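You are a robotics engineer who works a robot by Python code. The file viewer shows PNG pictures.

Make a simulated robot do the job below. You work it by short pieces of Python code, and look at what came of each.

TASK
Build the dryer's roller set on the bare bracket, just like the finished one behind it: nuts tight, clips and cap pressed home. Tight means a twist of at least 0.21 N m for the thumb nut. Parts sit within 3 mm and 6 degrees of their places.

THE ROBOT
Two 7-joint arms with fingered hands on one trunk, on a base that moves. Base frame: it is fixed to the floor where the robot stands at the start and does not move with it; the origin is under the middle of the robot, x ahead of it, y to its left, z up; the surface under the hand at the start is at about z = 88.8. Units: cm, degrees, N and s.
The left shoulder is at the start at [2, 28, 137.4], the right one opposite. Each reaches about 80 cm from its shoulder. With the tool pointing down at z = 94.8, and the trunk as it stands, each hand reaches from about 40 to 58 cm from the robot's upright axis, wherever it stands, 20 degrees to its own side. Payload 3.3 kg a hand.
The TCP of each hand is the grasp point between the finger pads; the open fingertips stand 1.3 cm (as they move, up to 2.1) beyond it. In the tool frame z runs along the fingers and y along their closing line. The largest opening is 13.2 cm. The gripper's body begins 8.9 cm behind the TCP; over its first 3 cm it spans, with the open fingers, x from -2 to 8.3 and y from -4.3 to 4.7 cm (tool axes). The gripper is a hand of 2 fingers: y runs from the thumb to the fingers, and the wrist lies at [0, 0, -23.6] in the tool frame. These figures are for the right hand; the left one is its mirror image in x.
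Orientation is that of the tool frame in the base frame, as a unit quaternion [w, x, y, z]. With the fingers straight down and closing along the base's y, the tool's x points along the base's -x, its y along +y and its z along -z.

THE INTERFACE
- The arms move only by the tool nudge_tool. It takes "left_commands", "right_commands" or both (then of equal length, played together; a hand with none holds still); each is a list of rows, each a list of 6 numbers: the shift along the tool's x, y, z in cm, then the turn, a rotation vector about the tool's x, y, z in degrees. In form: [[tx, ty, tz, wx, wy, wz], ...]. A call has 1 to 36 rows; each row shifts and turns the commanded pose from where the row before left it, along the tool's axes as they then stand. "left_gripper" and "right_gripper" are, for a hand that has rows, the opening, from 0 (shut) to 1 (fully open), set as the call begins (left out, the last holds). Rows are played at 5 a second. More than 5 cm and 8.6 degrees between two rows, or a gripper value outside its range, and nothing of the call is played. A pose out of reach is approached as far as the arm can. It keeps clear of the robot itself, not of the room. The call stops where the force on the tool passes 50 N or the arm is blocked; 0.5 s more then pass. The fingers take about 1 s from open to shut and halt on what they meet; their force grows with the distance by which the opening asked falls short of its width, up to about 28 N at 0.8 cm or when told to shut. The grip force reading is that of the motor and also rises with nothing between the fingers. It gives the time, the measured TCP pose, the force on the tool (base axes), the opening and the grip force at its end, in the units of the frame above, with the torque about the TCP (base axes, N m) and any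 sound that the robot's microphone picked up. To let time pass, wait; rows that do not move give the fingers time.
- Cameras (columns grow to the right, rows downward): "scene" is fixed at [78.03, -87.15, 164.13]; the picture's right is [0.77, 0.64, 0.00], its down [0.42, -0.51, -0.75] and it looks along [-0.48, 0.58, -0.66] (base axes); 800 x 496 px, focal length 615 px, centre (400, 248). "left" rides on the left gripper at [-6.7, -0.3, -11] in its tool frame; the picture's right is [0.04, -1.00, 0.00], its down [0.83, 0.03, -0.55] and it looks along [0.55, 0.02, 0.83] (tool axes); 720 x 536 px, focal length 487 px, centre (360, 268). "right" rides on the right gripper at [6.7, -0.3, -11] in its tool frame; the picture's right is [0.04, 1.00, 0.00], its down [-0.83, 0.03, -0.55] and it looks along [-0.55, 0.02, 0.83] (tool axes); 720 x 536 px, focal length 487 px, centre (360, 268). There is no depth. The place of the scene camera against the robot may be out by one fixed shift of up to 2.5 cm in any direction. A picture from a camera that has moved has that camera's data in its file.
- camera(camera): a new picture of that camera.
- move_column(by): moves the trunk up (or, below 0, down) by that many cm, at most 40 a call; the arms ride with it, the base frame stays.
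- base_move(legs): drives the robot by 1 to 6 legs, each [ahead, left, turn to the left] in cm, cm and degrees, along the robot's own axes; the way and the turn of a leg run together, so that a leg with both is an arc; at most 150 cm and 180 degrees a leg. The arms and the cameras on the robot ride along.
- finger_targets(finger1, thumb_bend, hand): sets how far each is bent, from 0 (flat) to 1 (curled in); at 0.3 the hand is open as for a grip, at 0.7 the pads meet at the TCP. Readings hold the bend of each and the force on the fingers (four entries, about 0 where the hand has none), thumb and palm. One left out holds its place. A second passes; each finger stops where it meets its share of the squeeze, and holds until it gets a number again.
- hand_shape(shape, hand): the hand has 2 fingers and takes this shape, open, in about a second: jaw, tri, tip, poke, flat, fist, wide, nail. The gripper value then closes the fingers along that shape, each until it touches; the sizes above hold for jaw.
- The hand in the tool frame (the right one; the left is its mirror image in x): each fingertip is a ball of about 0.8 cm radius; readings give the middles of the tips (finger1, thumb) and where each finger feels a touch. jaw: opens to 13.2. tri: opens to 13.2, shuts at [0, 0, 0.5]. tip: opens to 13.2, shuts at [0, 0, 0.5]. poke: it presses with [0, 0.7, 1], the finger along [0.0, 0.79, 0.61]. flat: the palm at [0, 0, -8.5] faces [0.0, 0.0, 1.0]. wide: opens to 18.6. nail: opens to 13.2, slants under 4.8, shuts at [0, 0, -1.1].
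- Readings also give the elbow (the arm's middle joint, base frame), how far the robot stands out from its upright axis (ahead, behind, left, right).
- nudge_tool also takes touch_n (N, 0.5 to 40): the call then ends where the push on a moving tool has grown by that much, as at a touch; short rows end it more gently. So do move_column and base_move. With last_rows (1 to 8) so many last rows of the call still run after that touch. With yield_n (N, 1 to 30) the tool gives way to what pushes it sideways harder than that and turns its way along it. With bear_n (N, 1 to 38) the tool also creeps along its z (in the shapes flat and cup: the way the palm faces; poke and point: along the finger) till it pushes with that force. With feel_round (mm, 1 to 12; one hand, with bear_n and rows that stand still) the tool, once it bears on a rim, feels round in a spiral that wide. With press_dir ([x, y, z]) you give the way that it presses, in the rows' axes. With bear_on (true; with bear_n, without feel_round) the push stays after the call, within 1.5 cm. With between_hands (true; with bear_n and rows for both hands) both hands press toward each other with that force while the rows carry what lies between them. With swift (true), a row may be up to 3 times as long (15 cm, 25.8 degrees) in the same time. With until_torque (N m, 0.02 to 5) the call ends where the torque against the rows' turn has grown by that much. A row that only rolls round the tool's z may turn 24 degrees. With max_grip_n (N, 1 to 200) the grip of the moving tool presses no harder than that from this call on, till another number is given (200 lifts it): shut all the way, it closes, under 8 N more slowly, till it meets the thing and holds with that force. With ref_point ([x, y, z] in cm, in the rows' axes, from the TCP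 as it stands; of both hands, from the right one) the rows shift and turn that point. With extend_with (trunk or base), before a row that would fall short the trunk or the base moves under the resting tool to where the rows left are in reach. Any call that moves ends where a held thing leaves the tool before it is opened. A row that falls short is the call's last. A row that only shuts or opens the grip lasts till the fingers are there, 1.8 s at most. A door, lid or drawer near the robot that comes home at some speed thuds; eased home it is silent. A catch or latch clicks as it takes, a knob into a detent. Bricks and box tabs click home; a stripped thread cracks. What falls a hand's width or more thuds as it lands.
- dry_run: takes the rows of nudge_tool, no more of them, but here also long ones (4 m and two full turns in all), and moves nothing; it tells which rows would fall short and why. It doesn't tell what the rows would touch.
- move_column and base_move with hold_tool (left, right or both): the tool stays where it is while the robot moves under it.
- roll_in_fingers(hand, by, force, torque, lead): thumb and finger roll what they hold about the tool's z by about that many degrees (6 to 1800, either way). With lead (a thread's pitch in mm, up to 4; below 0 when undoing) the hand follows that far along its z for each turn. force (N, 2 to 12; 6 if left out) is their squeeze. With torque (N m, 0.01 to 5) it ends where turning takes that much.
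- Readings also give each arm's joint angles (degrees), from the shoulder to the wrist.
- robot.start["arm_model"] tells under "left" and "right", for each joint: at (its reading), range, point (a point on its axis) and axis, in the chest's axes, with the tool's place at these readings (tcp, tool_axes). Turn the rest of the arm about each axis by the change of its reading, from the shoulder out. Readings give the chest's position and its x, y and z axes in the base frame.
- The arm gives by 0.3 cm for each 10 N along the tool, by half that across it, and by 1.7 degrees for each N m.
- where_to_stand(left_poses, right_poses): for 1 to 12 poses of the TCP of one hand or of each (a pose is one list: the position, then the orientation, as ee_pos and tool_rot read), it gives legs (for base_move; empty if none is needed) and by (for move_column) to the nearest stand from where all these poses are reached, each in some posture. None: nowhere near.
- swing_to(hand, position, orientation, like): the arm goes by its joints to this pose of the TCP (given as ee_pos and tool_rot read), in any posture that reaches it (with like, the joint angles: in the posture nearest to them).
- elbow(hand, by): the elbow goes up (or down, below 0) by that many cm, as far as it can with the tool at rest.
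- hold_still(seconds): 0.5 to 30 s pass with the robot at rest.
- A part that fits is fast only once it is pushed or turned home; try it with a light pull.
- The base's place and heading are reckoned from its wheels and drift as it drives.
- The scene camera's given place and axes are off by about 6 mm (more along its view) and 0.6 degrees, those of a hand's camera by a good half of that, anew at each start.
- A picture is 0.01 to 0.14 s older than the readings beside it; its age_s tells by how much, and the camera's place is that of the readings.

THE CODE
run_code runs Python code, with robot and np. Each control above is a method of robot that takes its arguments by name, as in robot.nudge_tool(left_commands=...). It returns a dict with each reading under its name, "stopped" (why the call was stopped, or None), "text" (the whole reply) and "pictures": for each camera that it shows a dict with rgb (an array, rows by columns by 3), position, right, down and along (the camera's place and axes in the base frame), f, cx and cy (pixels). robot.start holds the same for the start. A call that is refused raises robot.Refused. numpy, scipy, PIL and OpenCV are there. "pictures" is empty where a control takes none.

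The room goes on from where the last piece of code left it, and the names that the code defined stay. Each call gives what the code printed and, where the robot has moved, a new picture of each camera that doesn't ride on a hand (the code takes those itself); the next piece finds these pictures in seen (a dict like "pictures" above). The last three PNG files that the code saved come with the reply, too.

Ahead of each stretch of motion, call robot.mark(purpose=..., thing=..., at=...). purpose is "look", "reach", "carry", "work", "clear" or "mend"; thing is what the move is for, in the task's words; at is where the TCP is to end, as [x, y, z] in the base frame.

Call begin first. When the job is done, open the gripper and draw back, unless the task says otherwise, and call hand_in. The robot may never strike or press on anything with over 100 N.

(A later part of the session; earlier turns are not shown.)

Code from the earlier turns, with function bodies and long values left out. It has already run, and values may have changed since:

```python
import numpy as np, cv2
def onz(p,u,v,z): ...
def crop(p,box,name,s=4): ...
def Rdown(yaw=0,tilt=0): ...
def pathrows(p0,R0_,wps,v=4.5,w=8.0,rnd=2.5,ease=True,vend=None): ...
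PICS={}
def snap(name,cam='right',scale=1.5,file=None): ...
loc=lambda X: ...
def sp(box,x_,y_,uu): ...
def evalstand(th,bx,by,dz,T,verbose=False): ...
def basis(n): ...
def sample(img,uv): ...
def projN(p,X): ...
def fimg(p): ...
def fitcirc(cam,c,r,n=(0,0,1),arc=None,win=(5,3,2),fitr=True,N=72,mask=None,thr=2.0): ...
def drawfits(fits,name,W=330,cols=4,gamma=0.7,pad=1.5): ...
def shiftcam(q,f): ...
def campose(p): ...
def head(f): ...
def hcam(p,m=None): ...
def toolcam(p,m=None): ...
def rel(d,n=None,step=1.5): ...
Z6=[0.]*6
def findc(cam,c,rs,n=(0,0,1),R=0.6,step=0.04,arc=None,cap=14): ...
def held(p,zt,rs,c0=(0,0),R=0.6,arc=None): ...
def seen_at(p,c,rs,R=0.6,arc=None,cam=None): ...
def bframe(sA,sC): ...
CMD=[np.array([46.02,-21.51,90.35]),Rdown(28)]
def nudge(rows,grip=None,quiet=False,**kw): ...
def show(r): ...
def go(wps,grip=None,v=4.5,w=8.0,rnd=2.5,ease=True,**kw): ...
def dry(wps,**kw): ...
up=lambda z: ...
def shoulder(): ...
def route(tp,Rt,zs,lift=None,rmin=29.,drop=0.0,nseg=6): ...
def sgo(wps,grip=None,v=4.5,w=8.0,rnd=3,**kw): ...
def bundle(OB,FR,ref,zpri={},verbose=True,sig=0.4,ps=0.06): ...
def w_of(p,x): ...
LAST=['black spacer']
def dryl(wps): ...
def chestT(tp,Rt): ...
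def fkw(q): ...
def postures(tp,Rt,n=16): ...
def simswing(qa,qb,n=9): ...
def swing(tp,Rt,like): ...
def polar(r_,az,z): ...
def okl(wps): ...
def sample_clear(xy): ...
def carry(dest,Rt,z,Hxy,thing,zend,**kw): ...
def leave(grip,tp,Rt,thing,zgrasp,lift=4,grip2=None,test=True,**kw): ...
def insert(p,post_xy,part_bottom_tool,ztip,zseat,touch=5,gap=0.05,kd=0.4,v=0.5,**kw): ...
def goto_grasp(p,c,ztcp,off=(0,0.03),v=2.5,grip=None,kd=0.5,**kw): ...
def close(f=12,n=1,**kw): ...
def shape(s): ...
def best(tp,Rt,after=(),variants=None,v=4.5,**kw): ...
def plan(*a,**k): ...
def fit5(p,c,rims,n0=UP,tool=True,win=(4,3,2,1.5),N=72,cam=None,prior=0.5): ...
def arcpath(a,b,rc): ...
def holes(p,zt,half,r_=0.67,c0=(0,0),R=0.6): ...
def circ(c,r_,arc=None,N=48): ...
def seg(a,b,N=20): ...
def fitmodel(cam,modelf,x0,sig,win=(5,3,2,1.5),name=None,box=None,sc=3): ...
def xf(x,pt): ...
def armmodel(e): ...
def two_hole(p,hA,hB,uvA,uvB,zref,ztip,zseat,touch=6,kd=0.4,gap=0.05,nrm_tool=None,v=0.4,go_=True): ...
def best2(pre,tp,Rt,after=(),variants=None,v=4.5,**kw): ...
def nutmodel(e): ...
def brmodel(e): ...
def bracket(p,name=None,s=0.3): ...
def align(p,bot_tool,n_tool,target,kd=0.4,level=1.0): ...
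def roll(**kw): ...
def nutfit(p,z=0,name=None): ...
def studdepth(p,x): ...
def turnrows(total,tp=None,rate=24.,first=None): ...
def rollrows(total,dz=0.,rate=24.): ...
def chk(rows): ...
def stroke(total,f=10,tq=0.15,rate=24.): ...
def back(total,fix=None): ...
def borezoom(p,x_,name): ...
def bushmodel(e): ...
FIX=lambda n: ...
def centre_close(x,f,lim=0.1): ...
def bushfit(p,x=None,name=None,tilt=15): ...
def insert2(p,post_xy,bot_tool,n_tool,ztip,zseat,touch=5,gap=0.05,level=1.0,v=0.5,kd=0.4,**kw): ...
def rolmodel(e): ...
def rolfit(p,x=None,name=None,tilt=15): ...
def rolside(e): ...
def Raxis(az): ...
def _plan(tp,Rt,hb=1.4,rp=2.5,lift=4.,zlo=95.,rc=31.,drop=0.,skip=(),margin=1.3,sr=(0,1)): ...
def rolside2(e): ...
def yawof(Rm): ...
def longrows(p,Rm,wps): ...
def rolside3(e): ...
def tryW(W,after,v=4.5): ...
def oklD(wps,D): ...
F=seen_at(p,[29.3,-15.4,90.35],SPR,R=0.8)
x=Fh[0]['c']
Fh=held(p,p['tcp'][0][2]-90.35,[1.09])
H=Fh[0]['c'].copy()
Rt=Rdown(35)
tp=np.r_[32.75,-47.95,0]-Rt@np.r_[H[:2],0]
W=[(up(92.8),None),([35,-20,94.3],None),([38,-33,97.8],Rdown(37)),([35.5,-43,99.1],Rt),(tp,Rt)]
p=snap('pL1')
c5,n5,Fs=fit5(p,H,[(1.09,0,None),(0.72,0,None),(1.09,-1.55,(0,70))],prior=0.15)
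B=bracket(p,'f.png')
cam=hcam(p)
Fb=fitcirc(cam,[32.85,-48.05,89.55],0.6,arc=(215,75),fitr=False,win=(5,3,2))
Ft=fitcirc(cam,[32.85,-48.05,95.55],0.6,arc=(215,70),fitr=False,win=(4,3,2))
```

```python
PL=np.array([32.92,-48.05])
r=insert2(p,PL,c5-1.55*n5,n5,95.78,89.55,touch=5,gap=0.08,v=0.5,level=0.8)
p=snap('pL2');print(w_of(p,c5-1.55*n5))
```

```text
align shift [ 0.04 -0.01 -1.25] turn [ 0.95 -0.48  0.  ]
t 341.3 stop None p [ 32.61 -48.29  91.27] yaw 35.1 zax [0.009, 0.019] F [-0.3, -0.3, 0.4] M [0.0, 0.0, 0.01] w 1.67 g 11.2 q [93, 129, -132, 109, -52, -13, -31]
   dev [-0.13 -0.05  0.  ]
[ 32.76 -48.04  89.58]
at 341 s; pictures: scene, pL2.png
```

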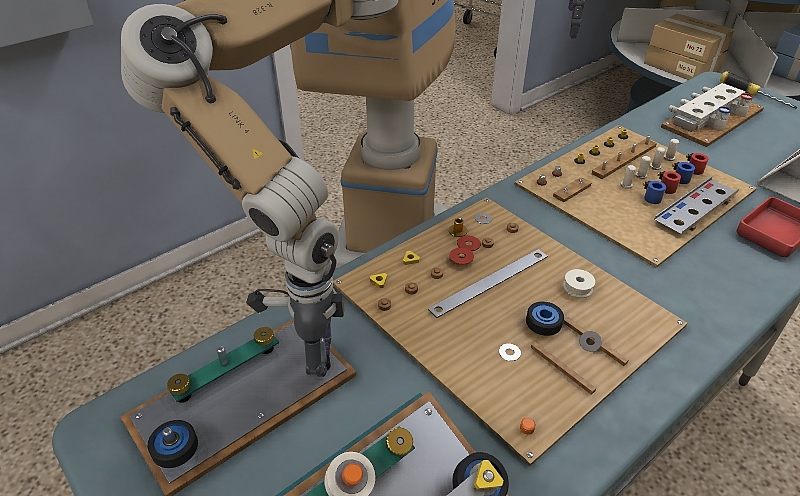

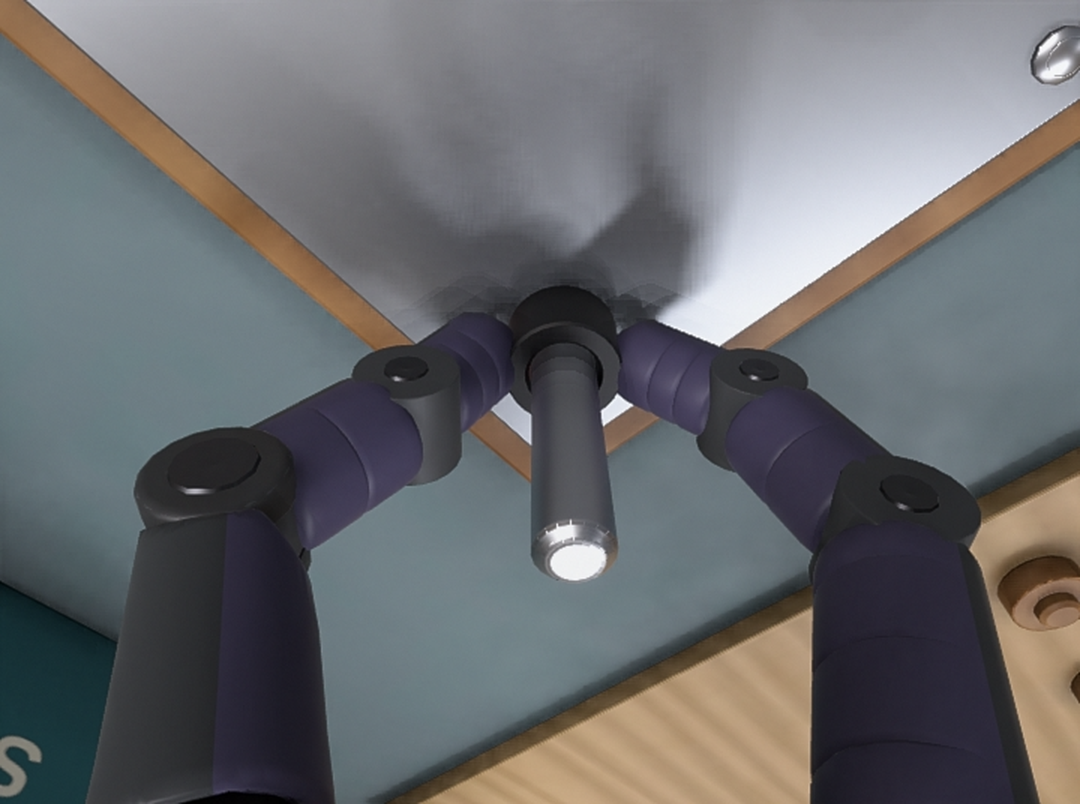

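```python
c=np.array([34.79,-14.75]);Rg=Rdown(66)
W=[(up(97.6),None),([37.5,-37,97.3],Rdown(45)),([37.5,-22,94.3],Rdown(60)),(np.r_[c,92.8],Rg)]
print(okl(W+[(np.r_[c,88.8],None),(np.r_[c,92],None),([38,-24,95],None),([37,-38,98],None),([22,-57.6,97],None),([22,-57.6,91],None)]))
robot.mark(purpose='clear',thing='spacer',at=[float(a) for a in up(97.6)])
nudge([Z6],0.3,quiet=True)
robot.mark(purpose='reach',thing='red washer',at=[34.79,-14.75,88.9]);LAST[0]='red washer'
r=sgo(W,rnd=2)
r=shape('nail')
p=snap('red3h');F=seen_at(p,[*c,89.68],[(2.2,0,None),(0.66,0,None)])
for f in F: print(f['c'],f['r'],f['n'])
```

```text
ok
t 345.1 stop None p [ 34.63 -14.39  92.72] yaw 65.9 zax [0.0, -0.004] F [-0.2, -0.7, 0.2] M [-0.02, 0.01, 0.01] w 4.0 g 0.0 q [78, 43, -121, 136, -68, -34, 51]
   dev [-0.16  0.36 -0.08]
t 346.0 stop None p [ 34.63 -14.5   92.81] yaw 65.9 zax [-0.001, -0.003] F [-0.3, -0.5, 0.4] M [-0.05, 0.0, -0.02] w 12.68 g 0.1 q [78, 43, -121, 136, -68, -34, 51]
   tips [[0.03, 7.35, 0.6], [-0.01, -7.27, 0.49]]
[ 34.67 -14.56  89.68] 2.2155301375306755 0.9444444444444444
[ 34.67 -14.57  89.68] 0.6525192880040456 0.9166666666666666
at 346 s; pictures: scene, red3h.png
```

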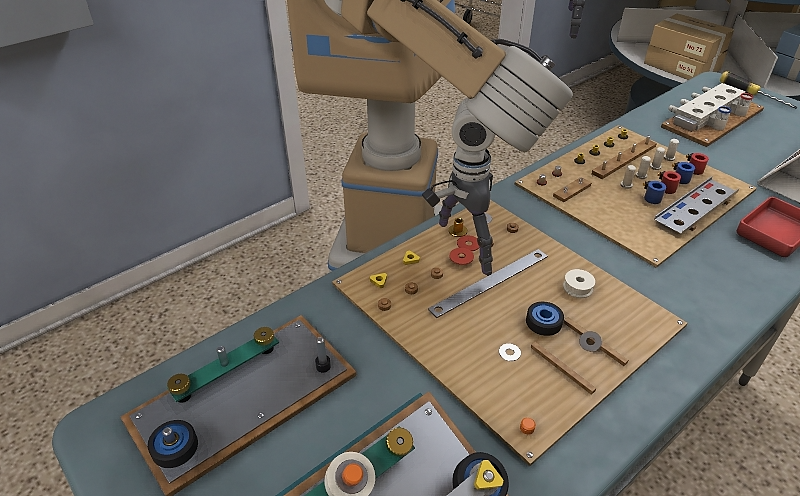

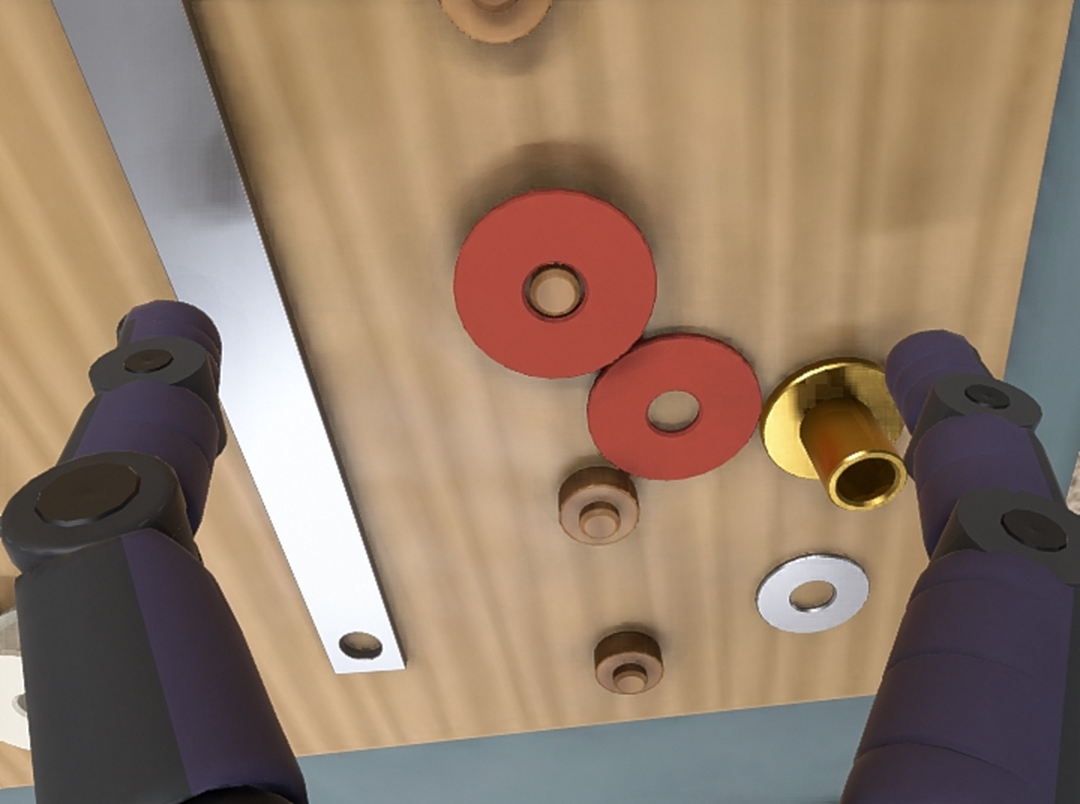

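```python
r=goto_grasp(p,F[0]['c'],90.3,off=(0,0.0),grip=0.4,v=0.8)
print(r['right_fingertips'])
p=snap('red3d');Fh=held(p,p['tcp'][0][2]-89.68,[(2.2,0,(180,65)),(0.66,0,None)])
```

```text
grasp correction [-0.02  0.02 -2.48]
t 347.5 stop None p [ 34.66 -14.73  90.34] yaw 65.9 zax [-0.001, -0.003] F [-0.7, 0.8, 0.2] M [-0.02, -0.01, -0.01] w 5.93 g 0.0 q [73, 44, -121, 131, -63, -37, 44]
   dev [-0.07 -0.09  0.04]
[[-0.05, 3.36, -0.66], [-0.05, -3.95, -0.3]]
  held rim [-0.12  0.04  0.66] r 2.220 n 1.00
  held rim [-0.1   0.03  0.66] r 0.655 n 0.92
at 348 s; pictures: scene, red3d.png
```

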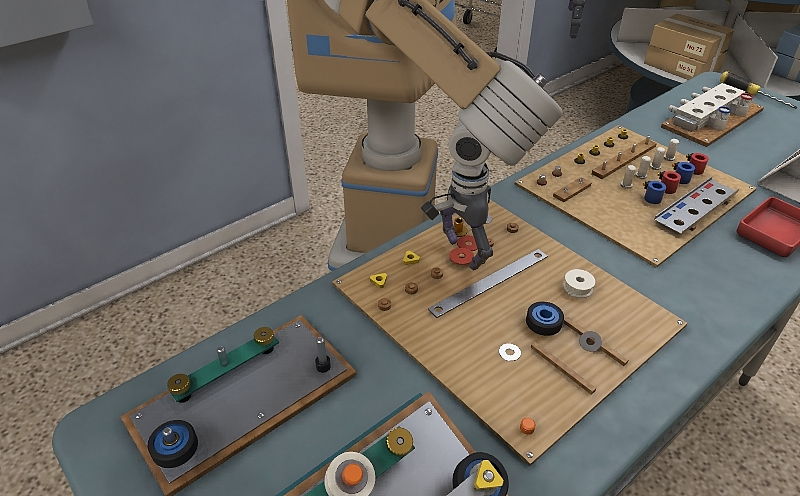

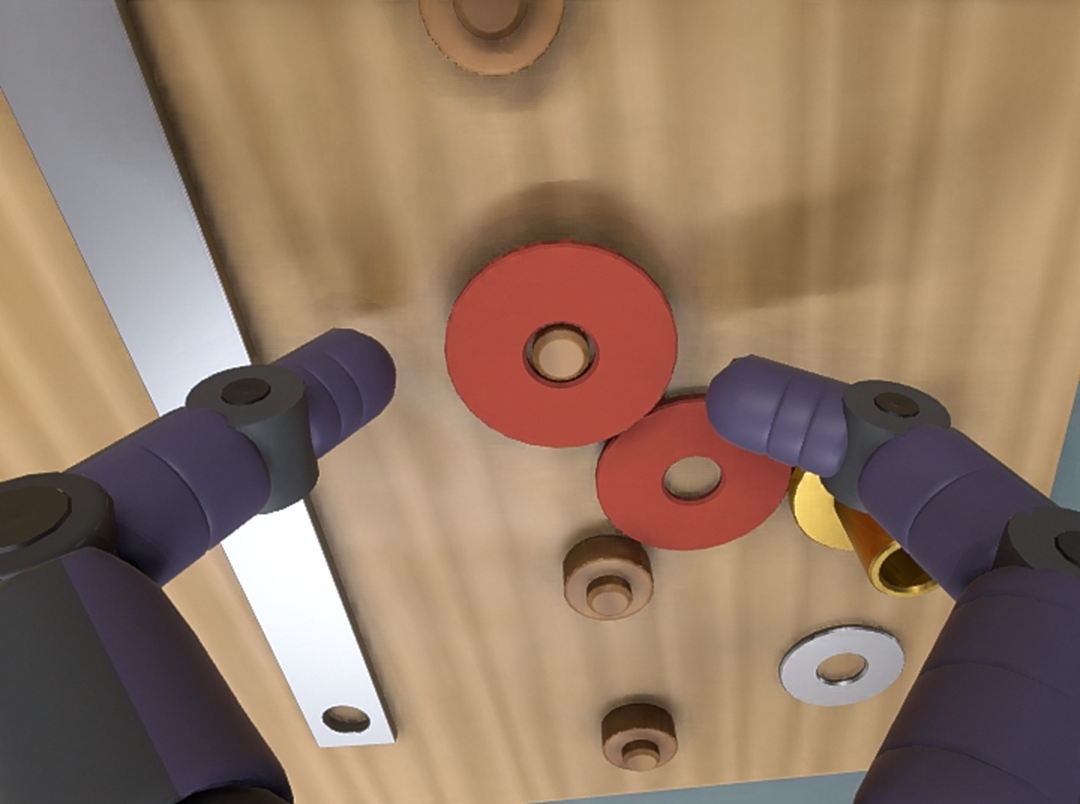

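```python
r=nudge([[-0.1,0,0.25,0,0,0],[0,0,0.25,0,0,0],[0,0,0.25,0,0,0],[0,0,0.2,0,0,0],[0,0,0.2,0,0,0],[0,0,0.15,0,0,0],[0,0,0.15,0,0,0]],touch_n=2.5)
print(r['right_fingertips'],r['right_finger forces'])
p=snap('red3e');Fh=held(p,p['tcp'][0][2]-89.68,[(2.2,0,(180,65)),(0.66,0,None)])
```

```text
t 349.4 stop None p [ 34.87 -14.64  88.97] yaw 65.9 zax [0.001, -0.002] F [0.3, 0.0, 1.5] M [0.0, 0.01, 0.01] w 5.23 g 0.0 q [71, 44, -121, 128, -61, -38, 40]
   dev [ 0.12 -0.07  0.11]
[[0.05, 3.41, -0.75], [-0.01, -3.55, -0.75]] [0.6, 0.0, 0.0, 0.1, 1.3, 0.1]
  held rim [-0.02  0.13 -0.71] r 2.217 n 1.00
  held rim [ 0.01  0.12 -0.71] r 0.655 n 0.94
at 349 s; pictures: scene, red3e.png
```

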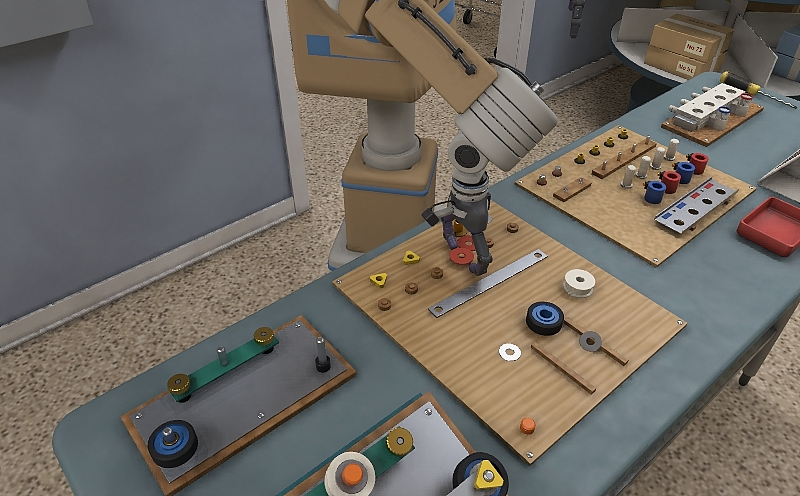

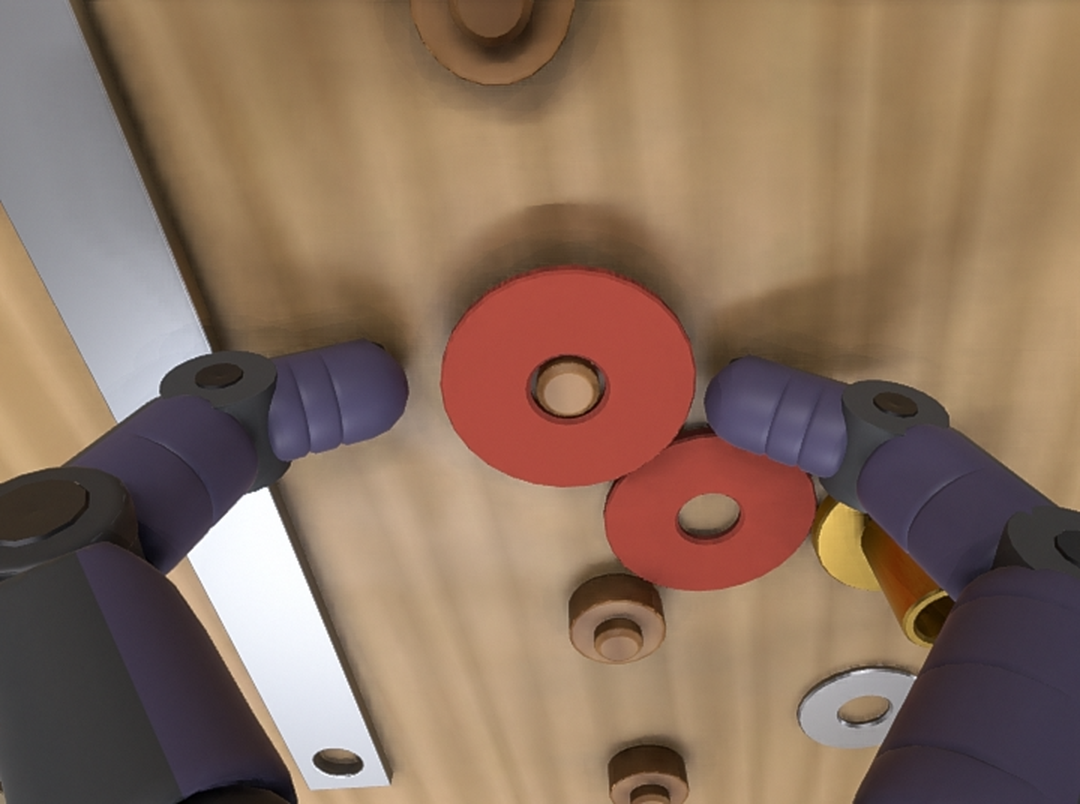

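```python
r=nudge([[0,0.12,0.05,0,0,0],Z6,Z6],grip=0,max_grip_n=6)
if r['right_grasp_force']<3.5: r=nudge([Z6]*3)
print(r['right_fingertips'],r['right_finger forces'])
RR=[(2.2,0,(180,65)),(2.2,-0.3,(0,60)),(0.66,-0.05,None)]
p=snap('red3g');c5,n5,Fs=fit5(p,[0,0,-0.7],RR)
```

```text
t 350.5 stop None p [ 34.53 -14.54  88.72] yaw 65.9 zax [-0.001, -0.003] F [-0.5, 0.0, -0.3] M [0.03, 0.01, -0.01] w 3.87 g 6.1 q [70, 44, -121, 128, -61, -38, 40]
   dev [-0.14  0.   -0.12]
[[-0.07, 2.67, -1.04], [-0.05, -2.89, -1.14]] [3.0, 0.1, 0.0, 0.0, 2.9, 0.1]
  fit5 c [-0.04  0.03 -0.78] tilt toward x,y (deg) [5.3 6.6] inliers 0.54
at 350 s; pictures: scene, red3g.png
```

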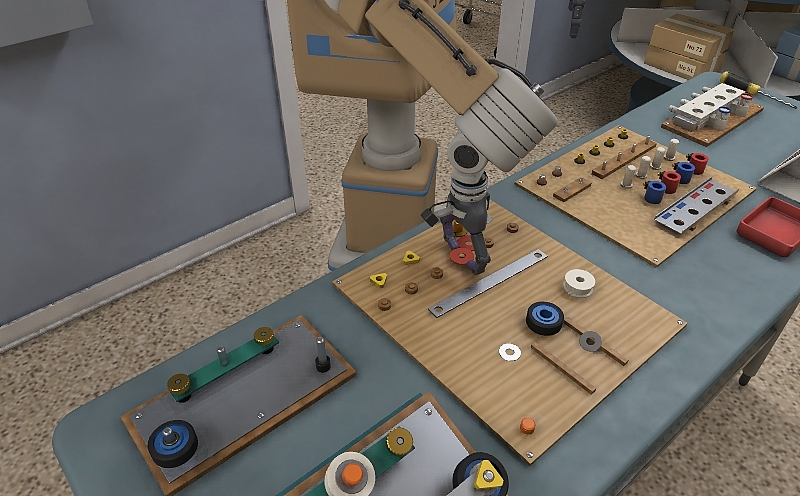

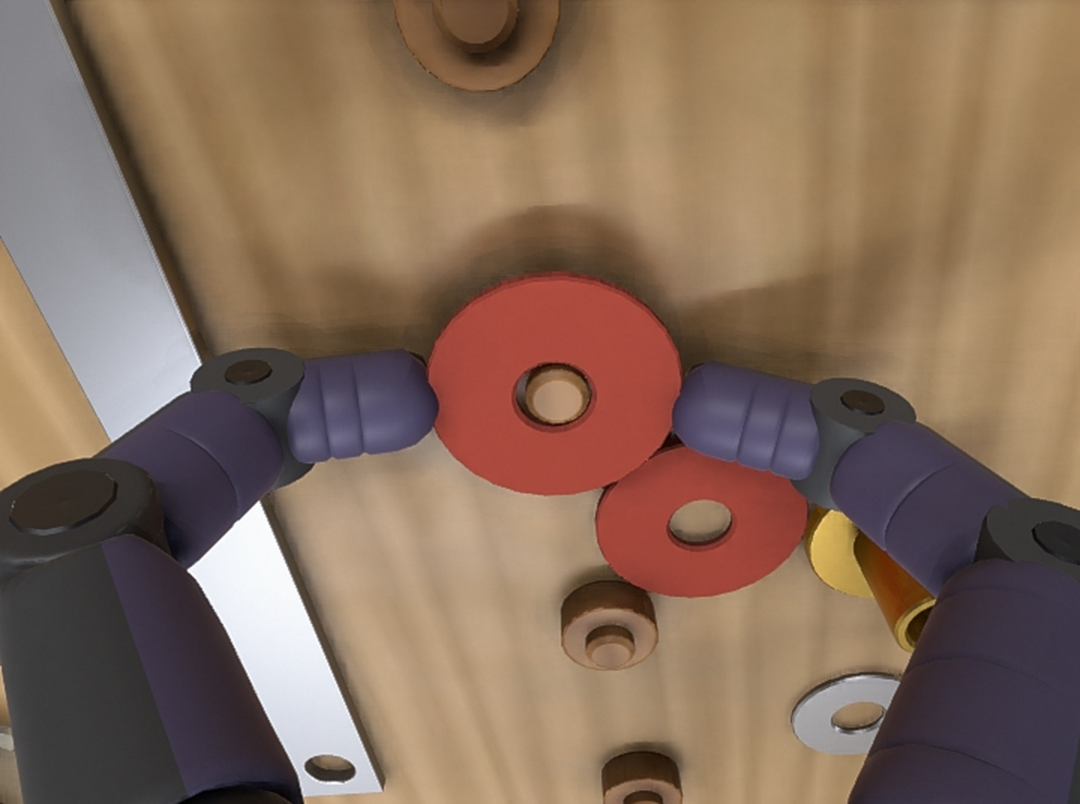

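```python
robot.mark(purpose='carry',thing='red washer',at=[22.05,-57.6,91.0])
r=go([(up(90.9),None)],v=0.7)
p=snap('red3l');c5,n5,Fs=fit5(p,[0,-0.1,-0.8],RR,win=(7,5,3,2,1.5));print(r['right_fingertips'],r['right_finger forces']);drawfits([('r',Fs)],'f.png',W=600)
```

```text
t 351.9 stop None p [ 34.8  -14.49  90.96] yaw 65.9 zax [-0.001, -0.003] F [-0.3, -0.1, -0.1] M [0.01, 0.03, 0.0] w 3.81 g 5.6 q [74, 44, -120, 132, -65, -36, 46]
   dev [0.16 0.05 0.06]
  fit5 c [-0.09 -0.05 -0.95] tilt toward x,y (deg) [1.3 0.8] inliers 0.93
[[0.04, 2.73, -1.09], [-0.04, -2.73, -1.14]] [5.7, 0.0, 0.1, 0.0, 5.6, 0.0]
at 352 s; pictures: scene, red3l.png, f.png
```

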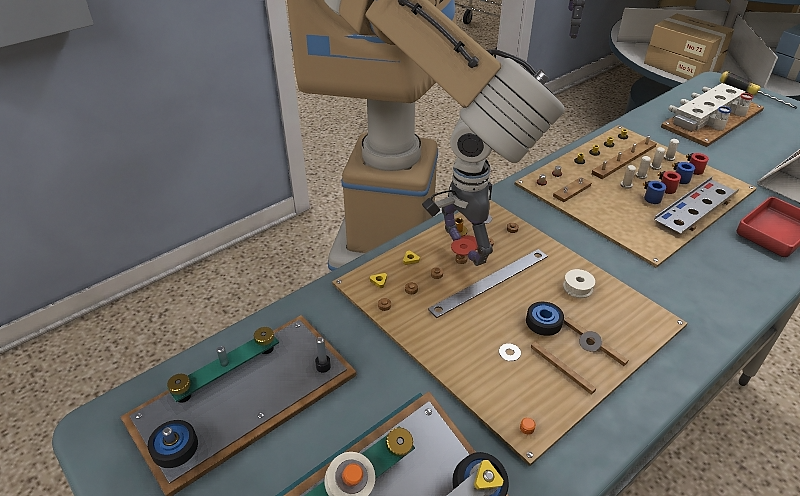

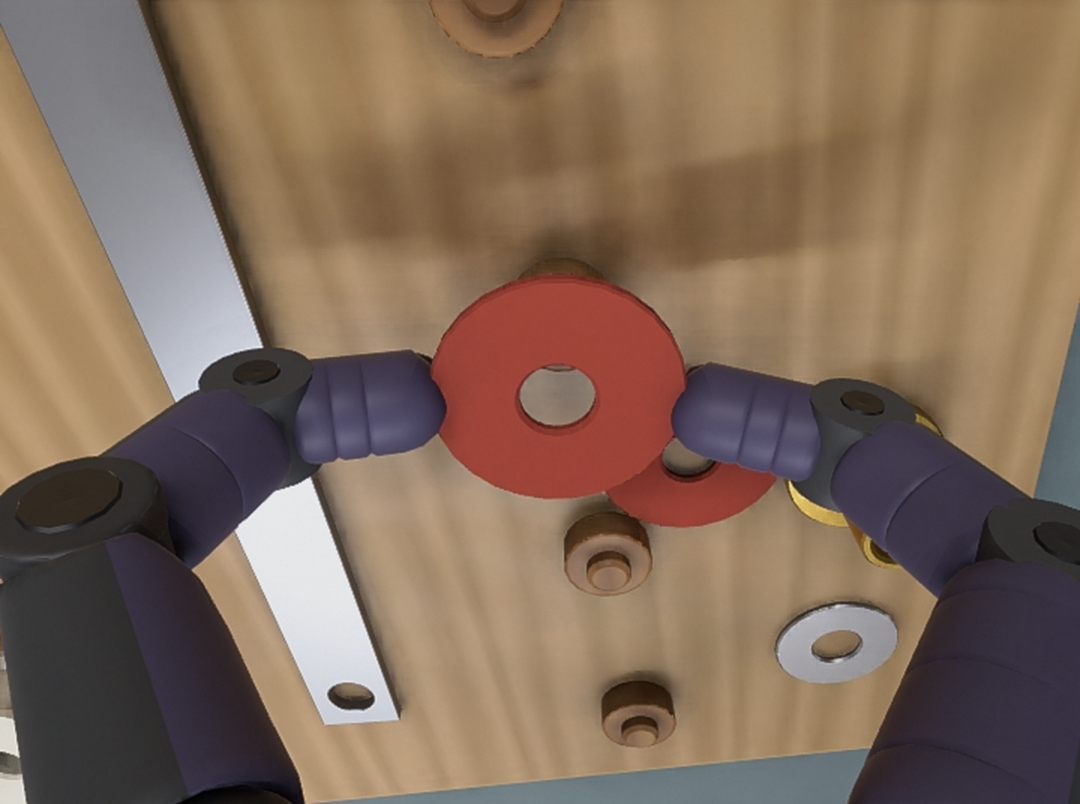

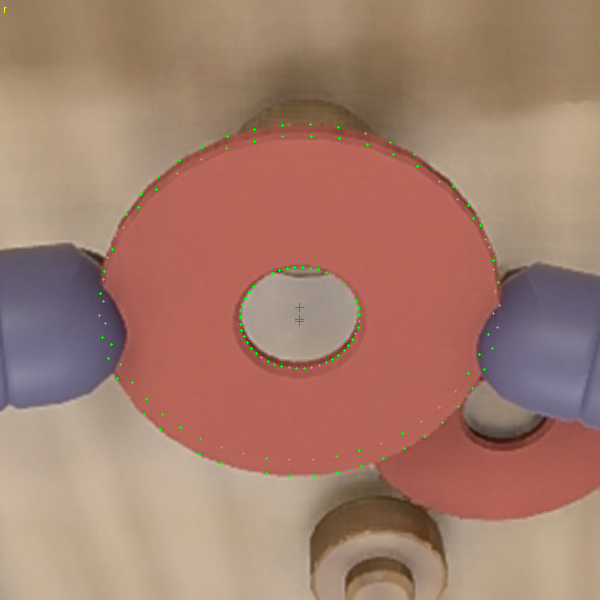

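```python
Rt=Rdown(70);PIN=np.array([22.2,-57.7]);tp=np.r_[PIN,0]-Rt@np.r_[c5[:2],0];tp[2]=96.6
for mid in ([([35,-20,93.5],None),([33,-36,97.3],None),([27,-49,97.5],Rt)],[([37,-21,93.5],None),([36,-37,97.4],None),([28,-51,97.5],Rt)]):
    W=mid+[(tp,Rt)];t=okl(W+[(np.r_[tp[:2],90.8],None),(np.r_[tp[:2],96],None),([28,-49,97.5],None),([35,-34,96.5],Rdown(40)),([36,-18,93.5],Rdown(5)),([33.3,-10.3,92],Rdown(-10)),([33.3,-10.3,88.7],None)]);print(t)
    if t=='ok': break
assert t=='ok'
r=sgo(W,v=4.0)
p=snap('pin1');c5,n5,Fs=fit5(p,c5,RR)
```

```text
ok
t 355.6 stop None p [ 21.86 -57.88  96.79] yaw 69.5 zax [0.001, -0.002] F [0.2, -0.6, 0.1] M [-0.01, -0.01, -0.02] w 3.81 g 6.3 q [65, 139, -129, 104, -33, 7, -80]
   dev [-0.26 -0.11  0.19]
  fit5 c [-0.13 -0.06 -0.92] tilt toward x,y (deg) [1.5 0.6] inliers 0.98
at 356 s; pictures: scene, pin1.png
```

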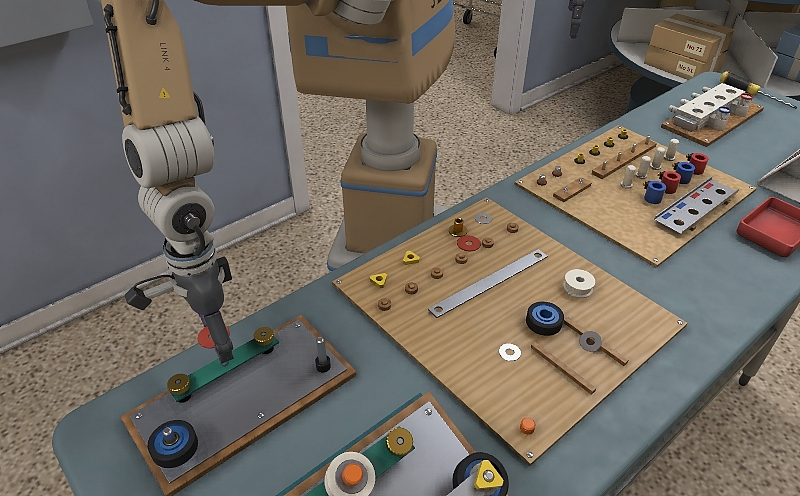

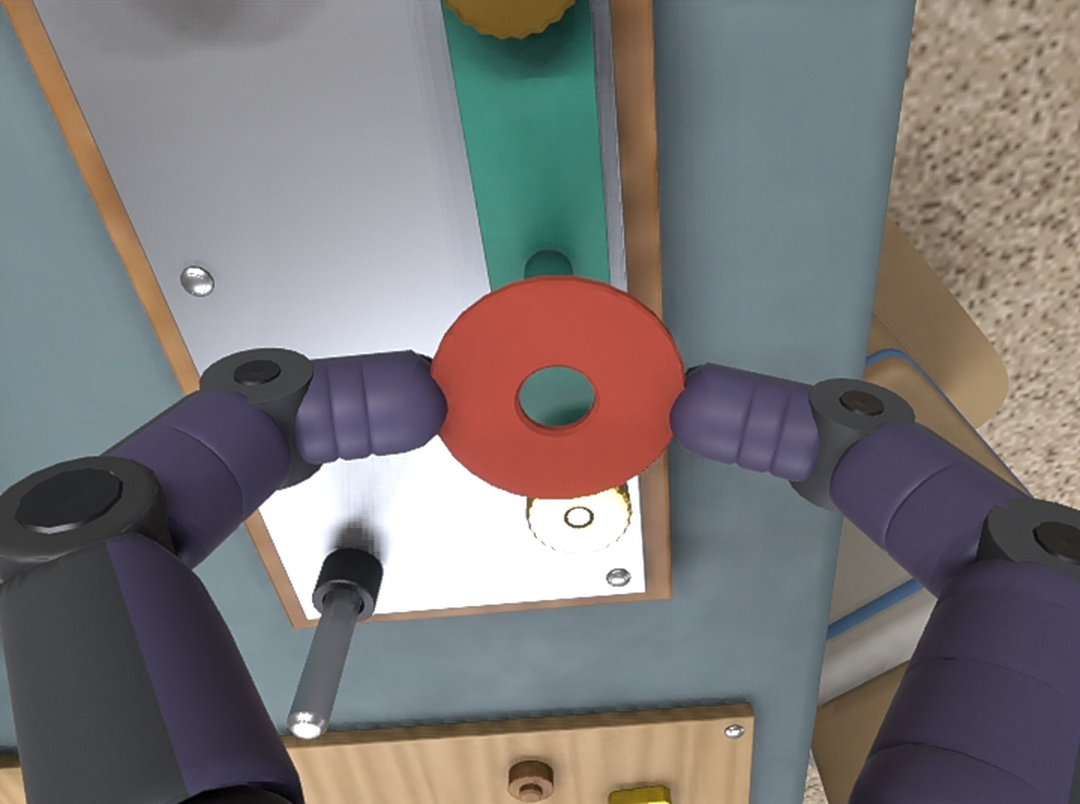

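```python
cam=hcam(p);B=bracket(p,'f.png');print(B)
Fb=fitcirc(cam,[22.1,-57.7,91.55],0.6,arc=(250,75),fitr=False,win=(6,3,2));print(Fb['c'],Fb['n']);drawfits([('b',Fb)],'g.png',W=500,pad=2.5)
print('washer',w_of(p,c5-0.3*n5),'postL tip',onz(cam,307/1.5,724/1.5,95.8),'studL',onz(cam,579/1.5,517/1.5,93.0))
```

```text
model [ 22.09 -57.48  89.56   0.08   0.01 -11.23  -1.93  10.99  13.9   -0.96  12.98   9.93] inliers 0.52
{'studL': array([ 23.41, -50.83,  89.57]), 'studR': array([ 20.77, -64.13,  89.55]), 'postL': array([ 32.78, -47.88,  89.58]), 'postR': array([ 28.3 , -70.46,  89.54]), 'pin': array([ 22.09, -57.48,  89.56])}
[ 22.18 -57.52  91.55] 1.0
washer [ 21.97 -57.77  97.41] postL tip [ 32.6  -48.05  95.8 ] studL [ 23.42 -50.87  93.  ]
at 356 s; pictures: f.png, g.png
```

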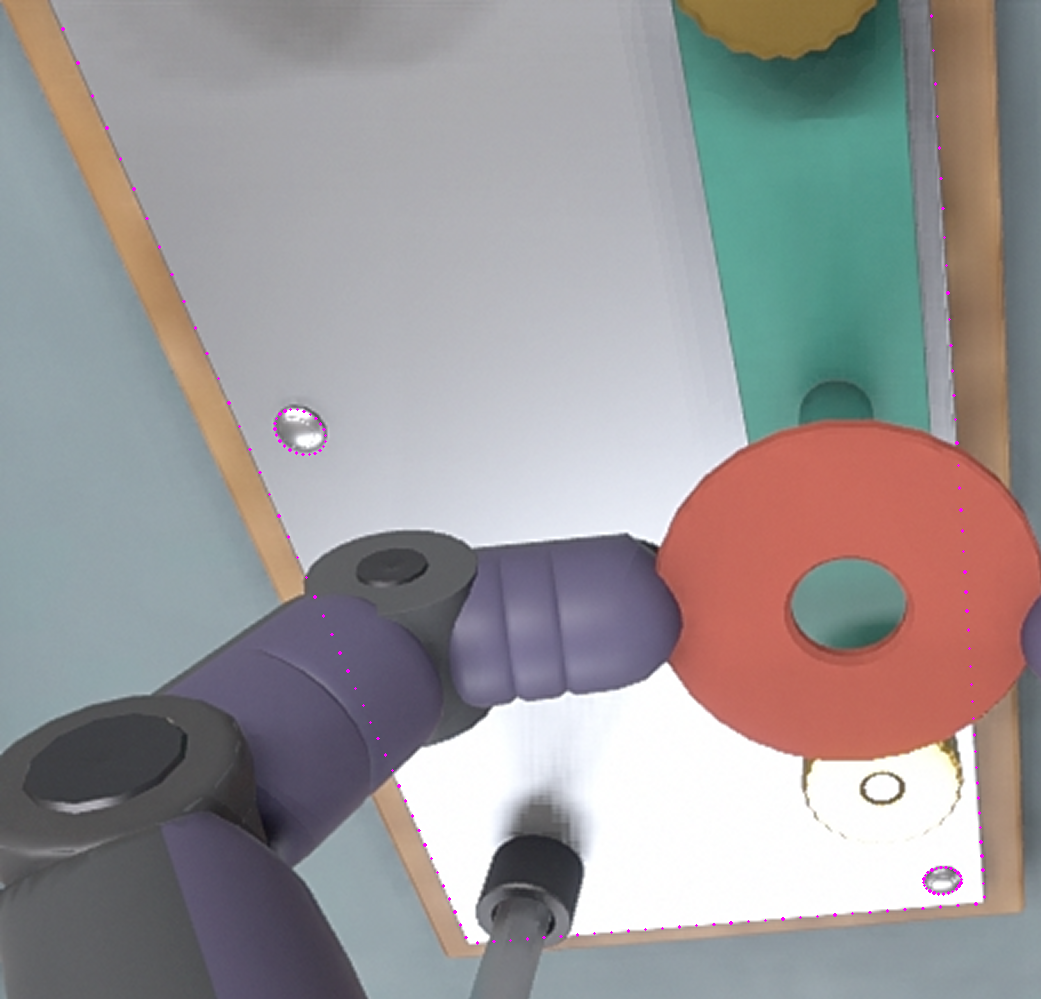

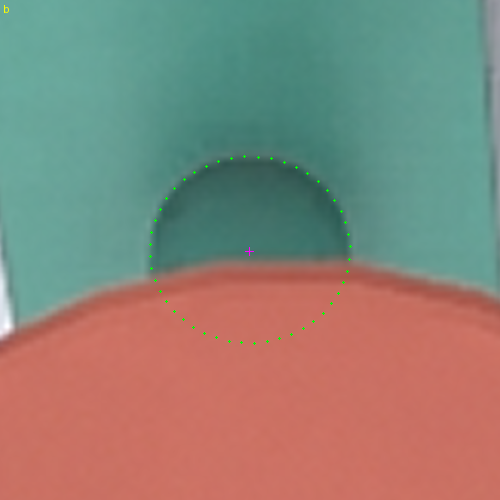

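```python
a,Rn=align(p,c5-0.3*n5,n5,[22.17,-57.52,95.25],level=0.7)
r=go([(a,Rn)],v=0.8,w=1.5)
p=snap('pin2');c5,n5,Fs=fit5(p,c5,RR);cam=hcam(p);print('washer',w_of(p,c5-0.3*n5))
B=bracket(p);print(B['pin']+[.09,-.04,0])
Fb=fitcirc(cam,[22.18,-57.52,91.55],0.6,arc=(250,60),fitr=False,win=(4,3,2));print(Fb['c'],Fb['n'])
crop(p,(290,150,450,340),'g.png',5)
```

```text
align shift [ 0.19  0.24 -2.15] turn [-0.77  0.76  0.  ]
t 356.8 stop None p [ 22.2  -57.61  94.46] yaw 70.0 zax [-0.016, -0.011] F [0.0, -1.1, 0.2] M [-0.02, 0.01, 0.02] w 3.81 g 6.0 q [69, 136, -133, 102, -32, 4, -80]
   dev [ 0.03 -0.02 -0.09]
  fit5 c [-0.16 -0.06 -0.87] tilt toward x,y (deg) [2.4 0.1] inliers 0.96
washer [ 22.33 -57.46  95.03]
  model [ 22.09 -57.49  89.47   0.09   0.03 -11.28  -1.93  10.99  13.9   -0.96  12.98   9.93] inliers 0.53
[ 22.18 -57.53  89.47]
[ 22.2  -57.6   91.55] 0.48
at 357 s; pictures: scene, pin2.png, g.png
```

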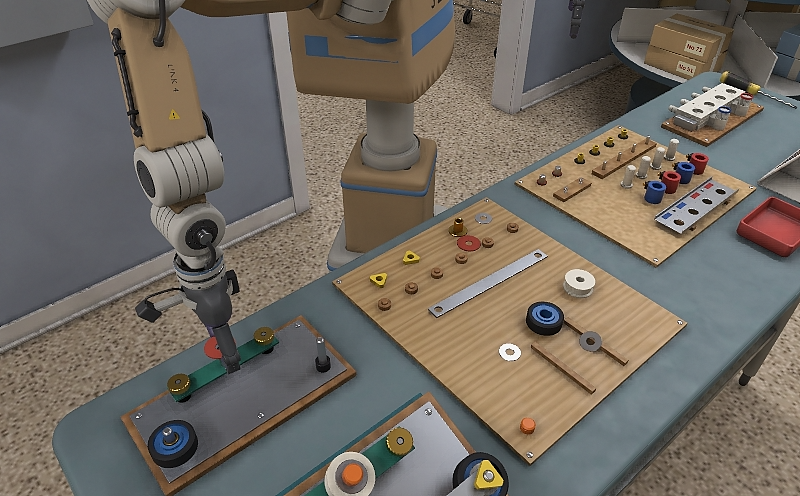

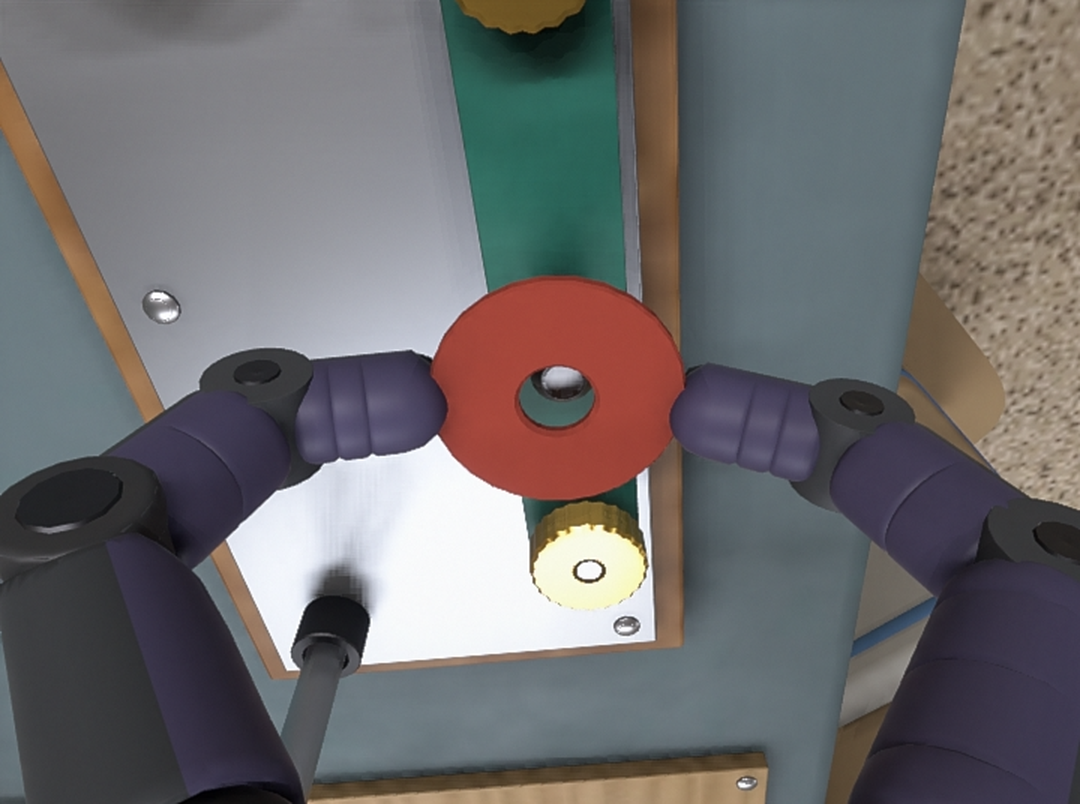

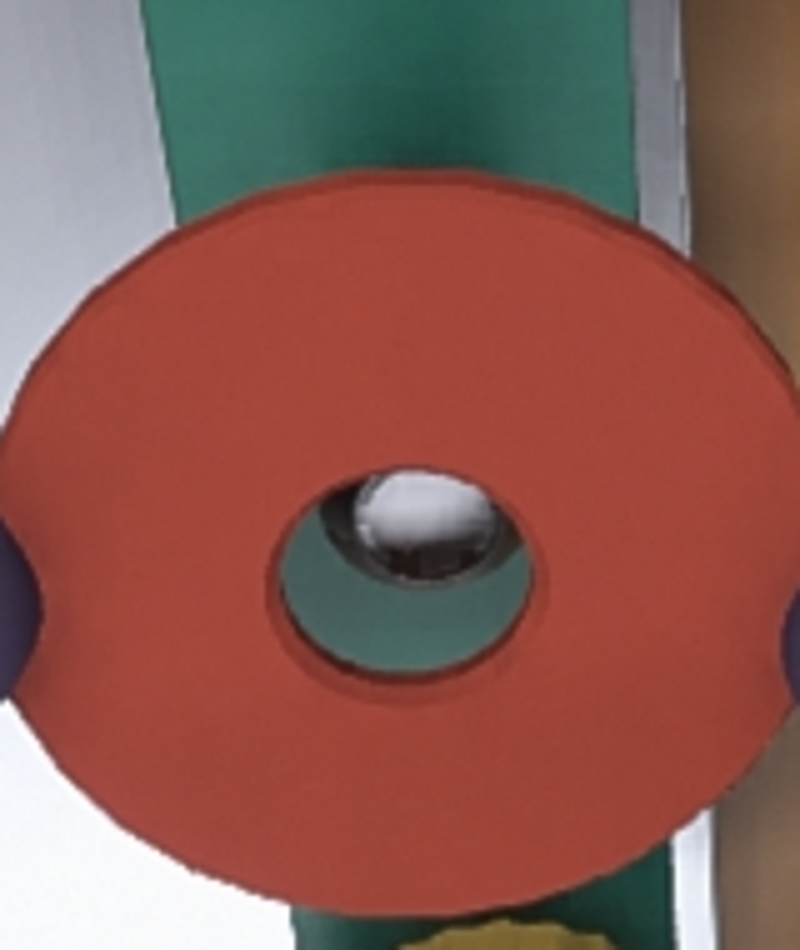

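```python
tipw=onz(cam,375.4,255,94.88);print(tipw)
tgt=(tipw[:2]+np.array([22.18,-57.53]))/2
b=w_of(p,c5-0.3*n5);d=np.r_[tgt-b[:2],0];a=CMD[0]+d*0.9
W=[(a-[0,0,0.1],None),(a-[0,0,b[2]-91.5-0.15],None)]
r=nudge(pathrows(CMD[0],CMD[1],W,v=0.4,rnd=0.05,ease=False),touch_n=3)
p=snap('pin3');c5,n5,Fs=fit5(p,c5,RR[:2]);print('washer',w_of(p,c5-0.3*n5))
```

```text
[ 22.18 -57.53  94.88]
t 359.1 stop None p [ 22.08 -57.59  91.18] yaw 70.0 zax [-0.016, -0.011] F [-0.4, -0.8, -0.2] M [-0.01, 0.02, 0.0] w 3.81 g 6.0 q [76, 133, -140, 97, -29, 3, -81]
   dev [0.04 0.07 0.03]
  fit5 c [-0.16 -0.05 -1.04] tilt toward x,y (deg) [2.  0.2] inliers 0.76
washer [ 22.2  -57.44  91.92]
at 359 s; pictures: scene, pin3.png
```

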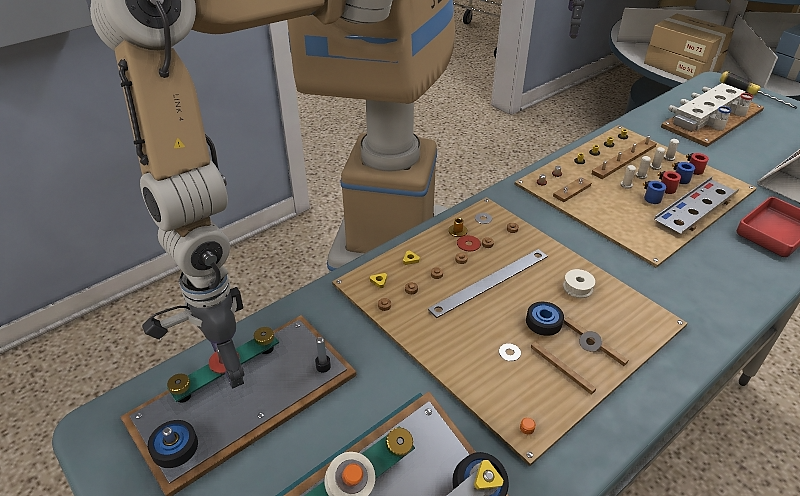

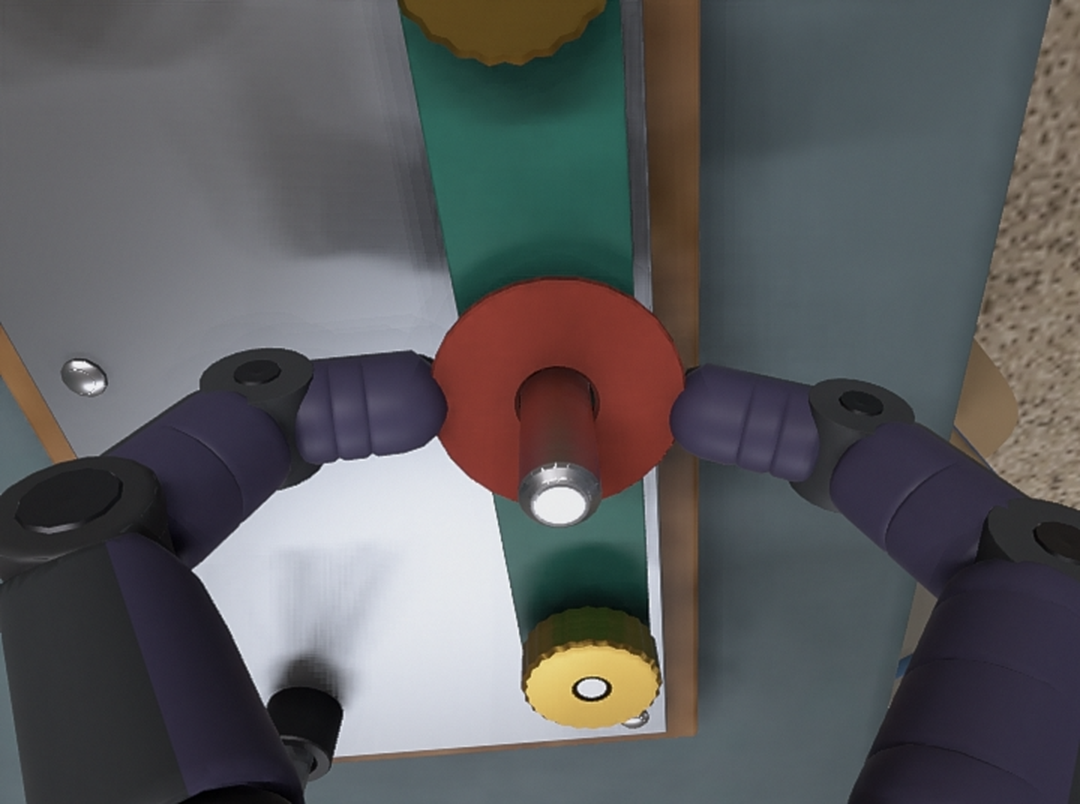

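```python
cam=hcam(PICS['red3h'])
Fw=fitcirc(cam,onz(cam,674/1.5,409/1.5,89.1),2.2,win=(5,3,2));print('fallen',Fw['c'],Fw['r'],Fw['n'])
pg2=onz(cam,599/1.5,520/1.5,89.72);pg3=onz(cam,555/1.5,290/1.5,89.72);bs=onz(cam,867/1.5,479/1.5,91.47);w1=onz(cam,812/1.5,594/1.5,89.0);print(pg2,pg3,bs,w1)
cw=Fw['c'][:2]
for al in range(60,120,5):
    u=np.array([np.cos(np.radians(al)),np.sin(np.radians(al))]);pts=np.array([cw+s*u*rr for s in(1,-1) for rr in np.arange(3.0,6.1,0.25)])
    print(al,[round(float(np.linalg.norm(pts-o[:2],axis=1).min()-ro-0.85),2) for o,ro in((pg2,1.05),(pg3,1.05),(bs,1.76))])
```

```text
fallen [ 33.17 -10.15  89.1 ] 2.209498849085864 0.7083333333333334
[35.97 -7.94 89.72] [ 34.65 -14.62  89.72] [29.51 -8.47 91.47] [31.14 -2.1  89.  ]
60 [-0.58, 1.62, 2.18]
65 [-0.29, 1.33, 2.39]
70 [-0.02, 1.02, 2.21]
75 [0.24, 0.69, 1.98]
80 [0.5, 0.34, 1.76]
85 [0.76, -0.03, 1.52]
90 [1.01, -0.42, 1.28]
95 [1.26, -0.81, 1.03]
100 [1.51, -1.21, 0.77]
105 [1.74, -1.62, 0.51]
110 [1.98, -1.76, 0.25]
115 [2.2, -1.35, -0.01]
at 359 s; pictures: none, as the robot has not moved
```

```python
c=cw.copy();Rg=Rdown(-11)
r=nudge([[0,0,0.2,0,0,0],Z6],0.41,quiet=True)
robot.mark(purpose='clear',thing='red washer',at=[float(a) for a in up(96.3)])
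W=[(up(96.3),None),([28,-49,97.5],None),([35,-34,96.5],Rdown(40)),([36,-18,93.8],Rdown(5)),(np.r_[c,91.6],Rg)]
print(okl(W+[(np.r_[c,88.7],None),(np.r_[c,92],None),([37,-22,94],Rdown(0)),([37,-36,97],Rdown(15)),([32.9,-48,97.5],Rdown(25)),([32.9,-48,90.5],None)]))
rows=pathrows(CMD[0],CMD[1],W,4.5,8,2.0);chk(rows)
robot.mark(purpose='mend',thing='red washer',at=[float(c[0]),float(c[1]),88.9])
r=nudge(rows);print(r['right_fingertips'])
p=snap('red2h2');F=seen_at(p,[*c,89.1],[(2.2,0,None),(0.66,-0.05,None)])
for f in F: print(f['c'],f['r'],f['n'])
```

```text
ok
t 363.5 stop None p [32.98 -9.99 91.82] yaw -11.0 zax [-0.004, -0.002] F [0.1, 0.6, 0.9] M [0.01, 0.01, 0.02] w 5.37 g 0.1 q [74, 32, -116, 132, -72, -33, 137]
   dev [-0.19  0.16  0.22]
[[-0.04, 3.51, -0.74], [0.04, -3.54, -0.79]]
[ 33.04 -10.35  89.1 ] 2.18323065753838 0.9166666666666666
[ 33.08 -10.35  89.05] 0.6415350809076257 0.9583333333333334
at 364 s; pictures: scene, red2h2.png
```

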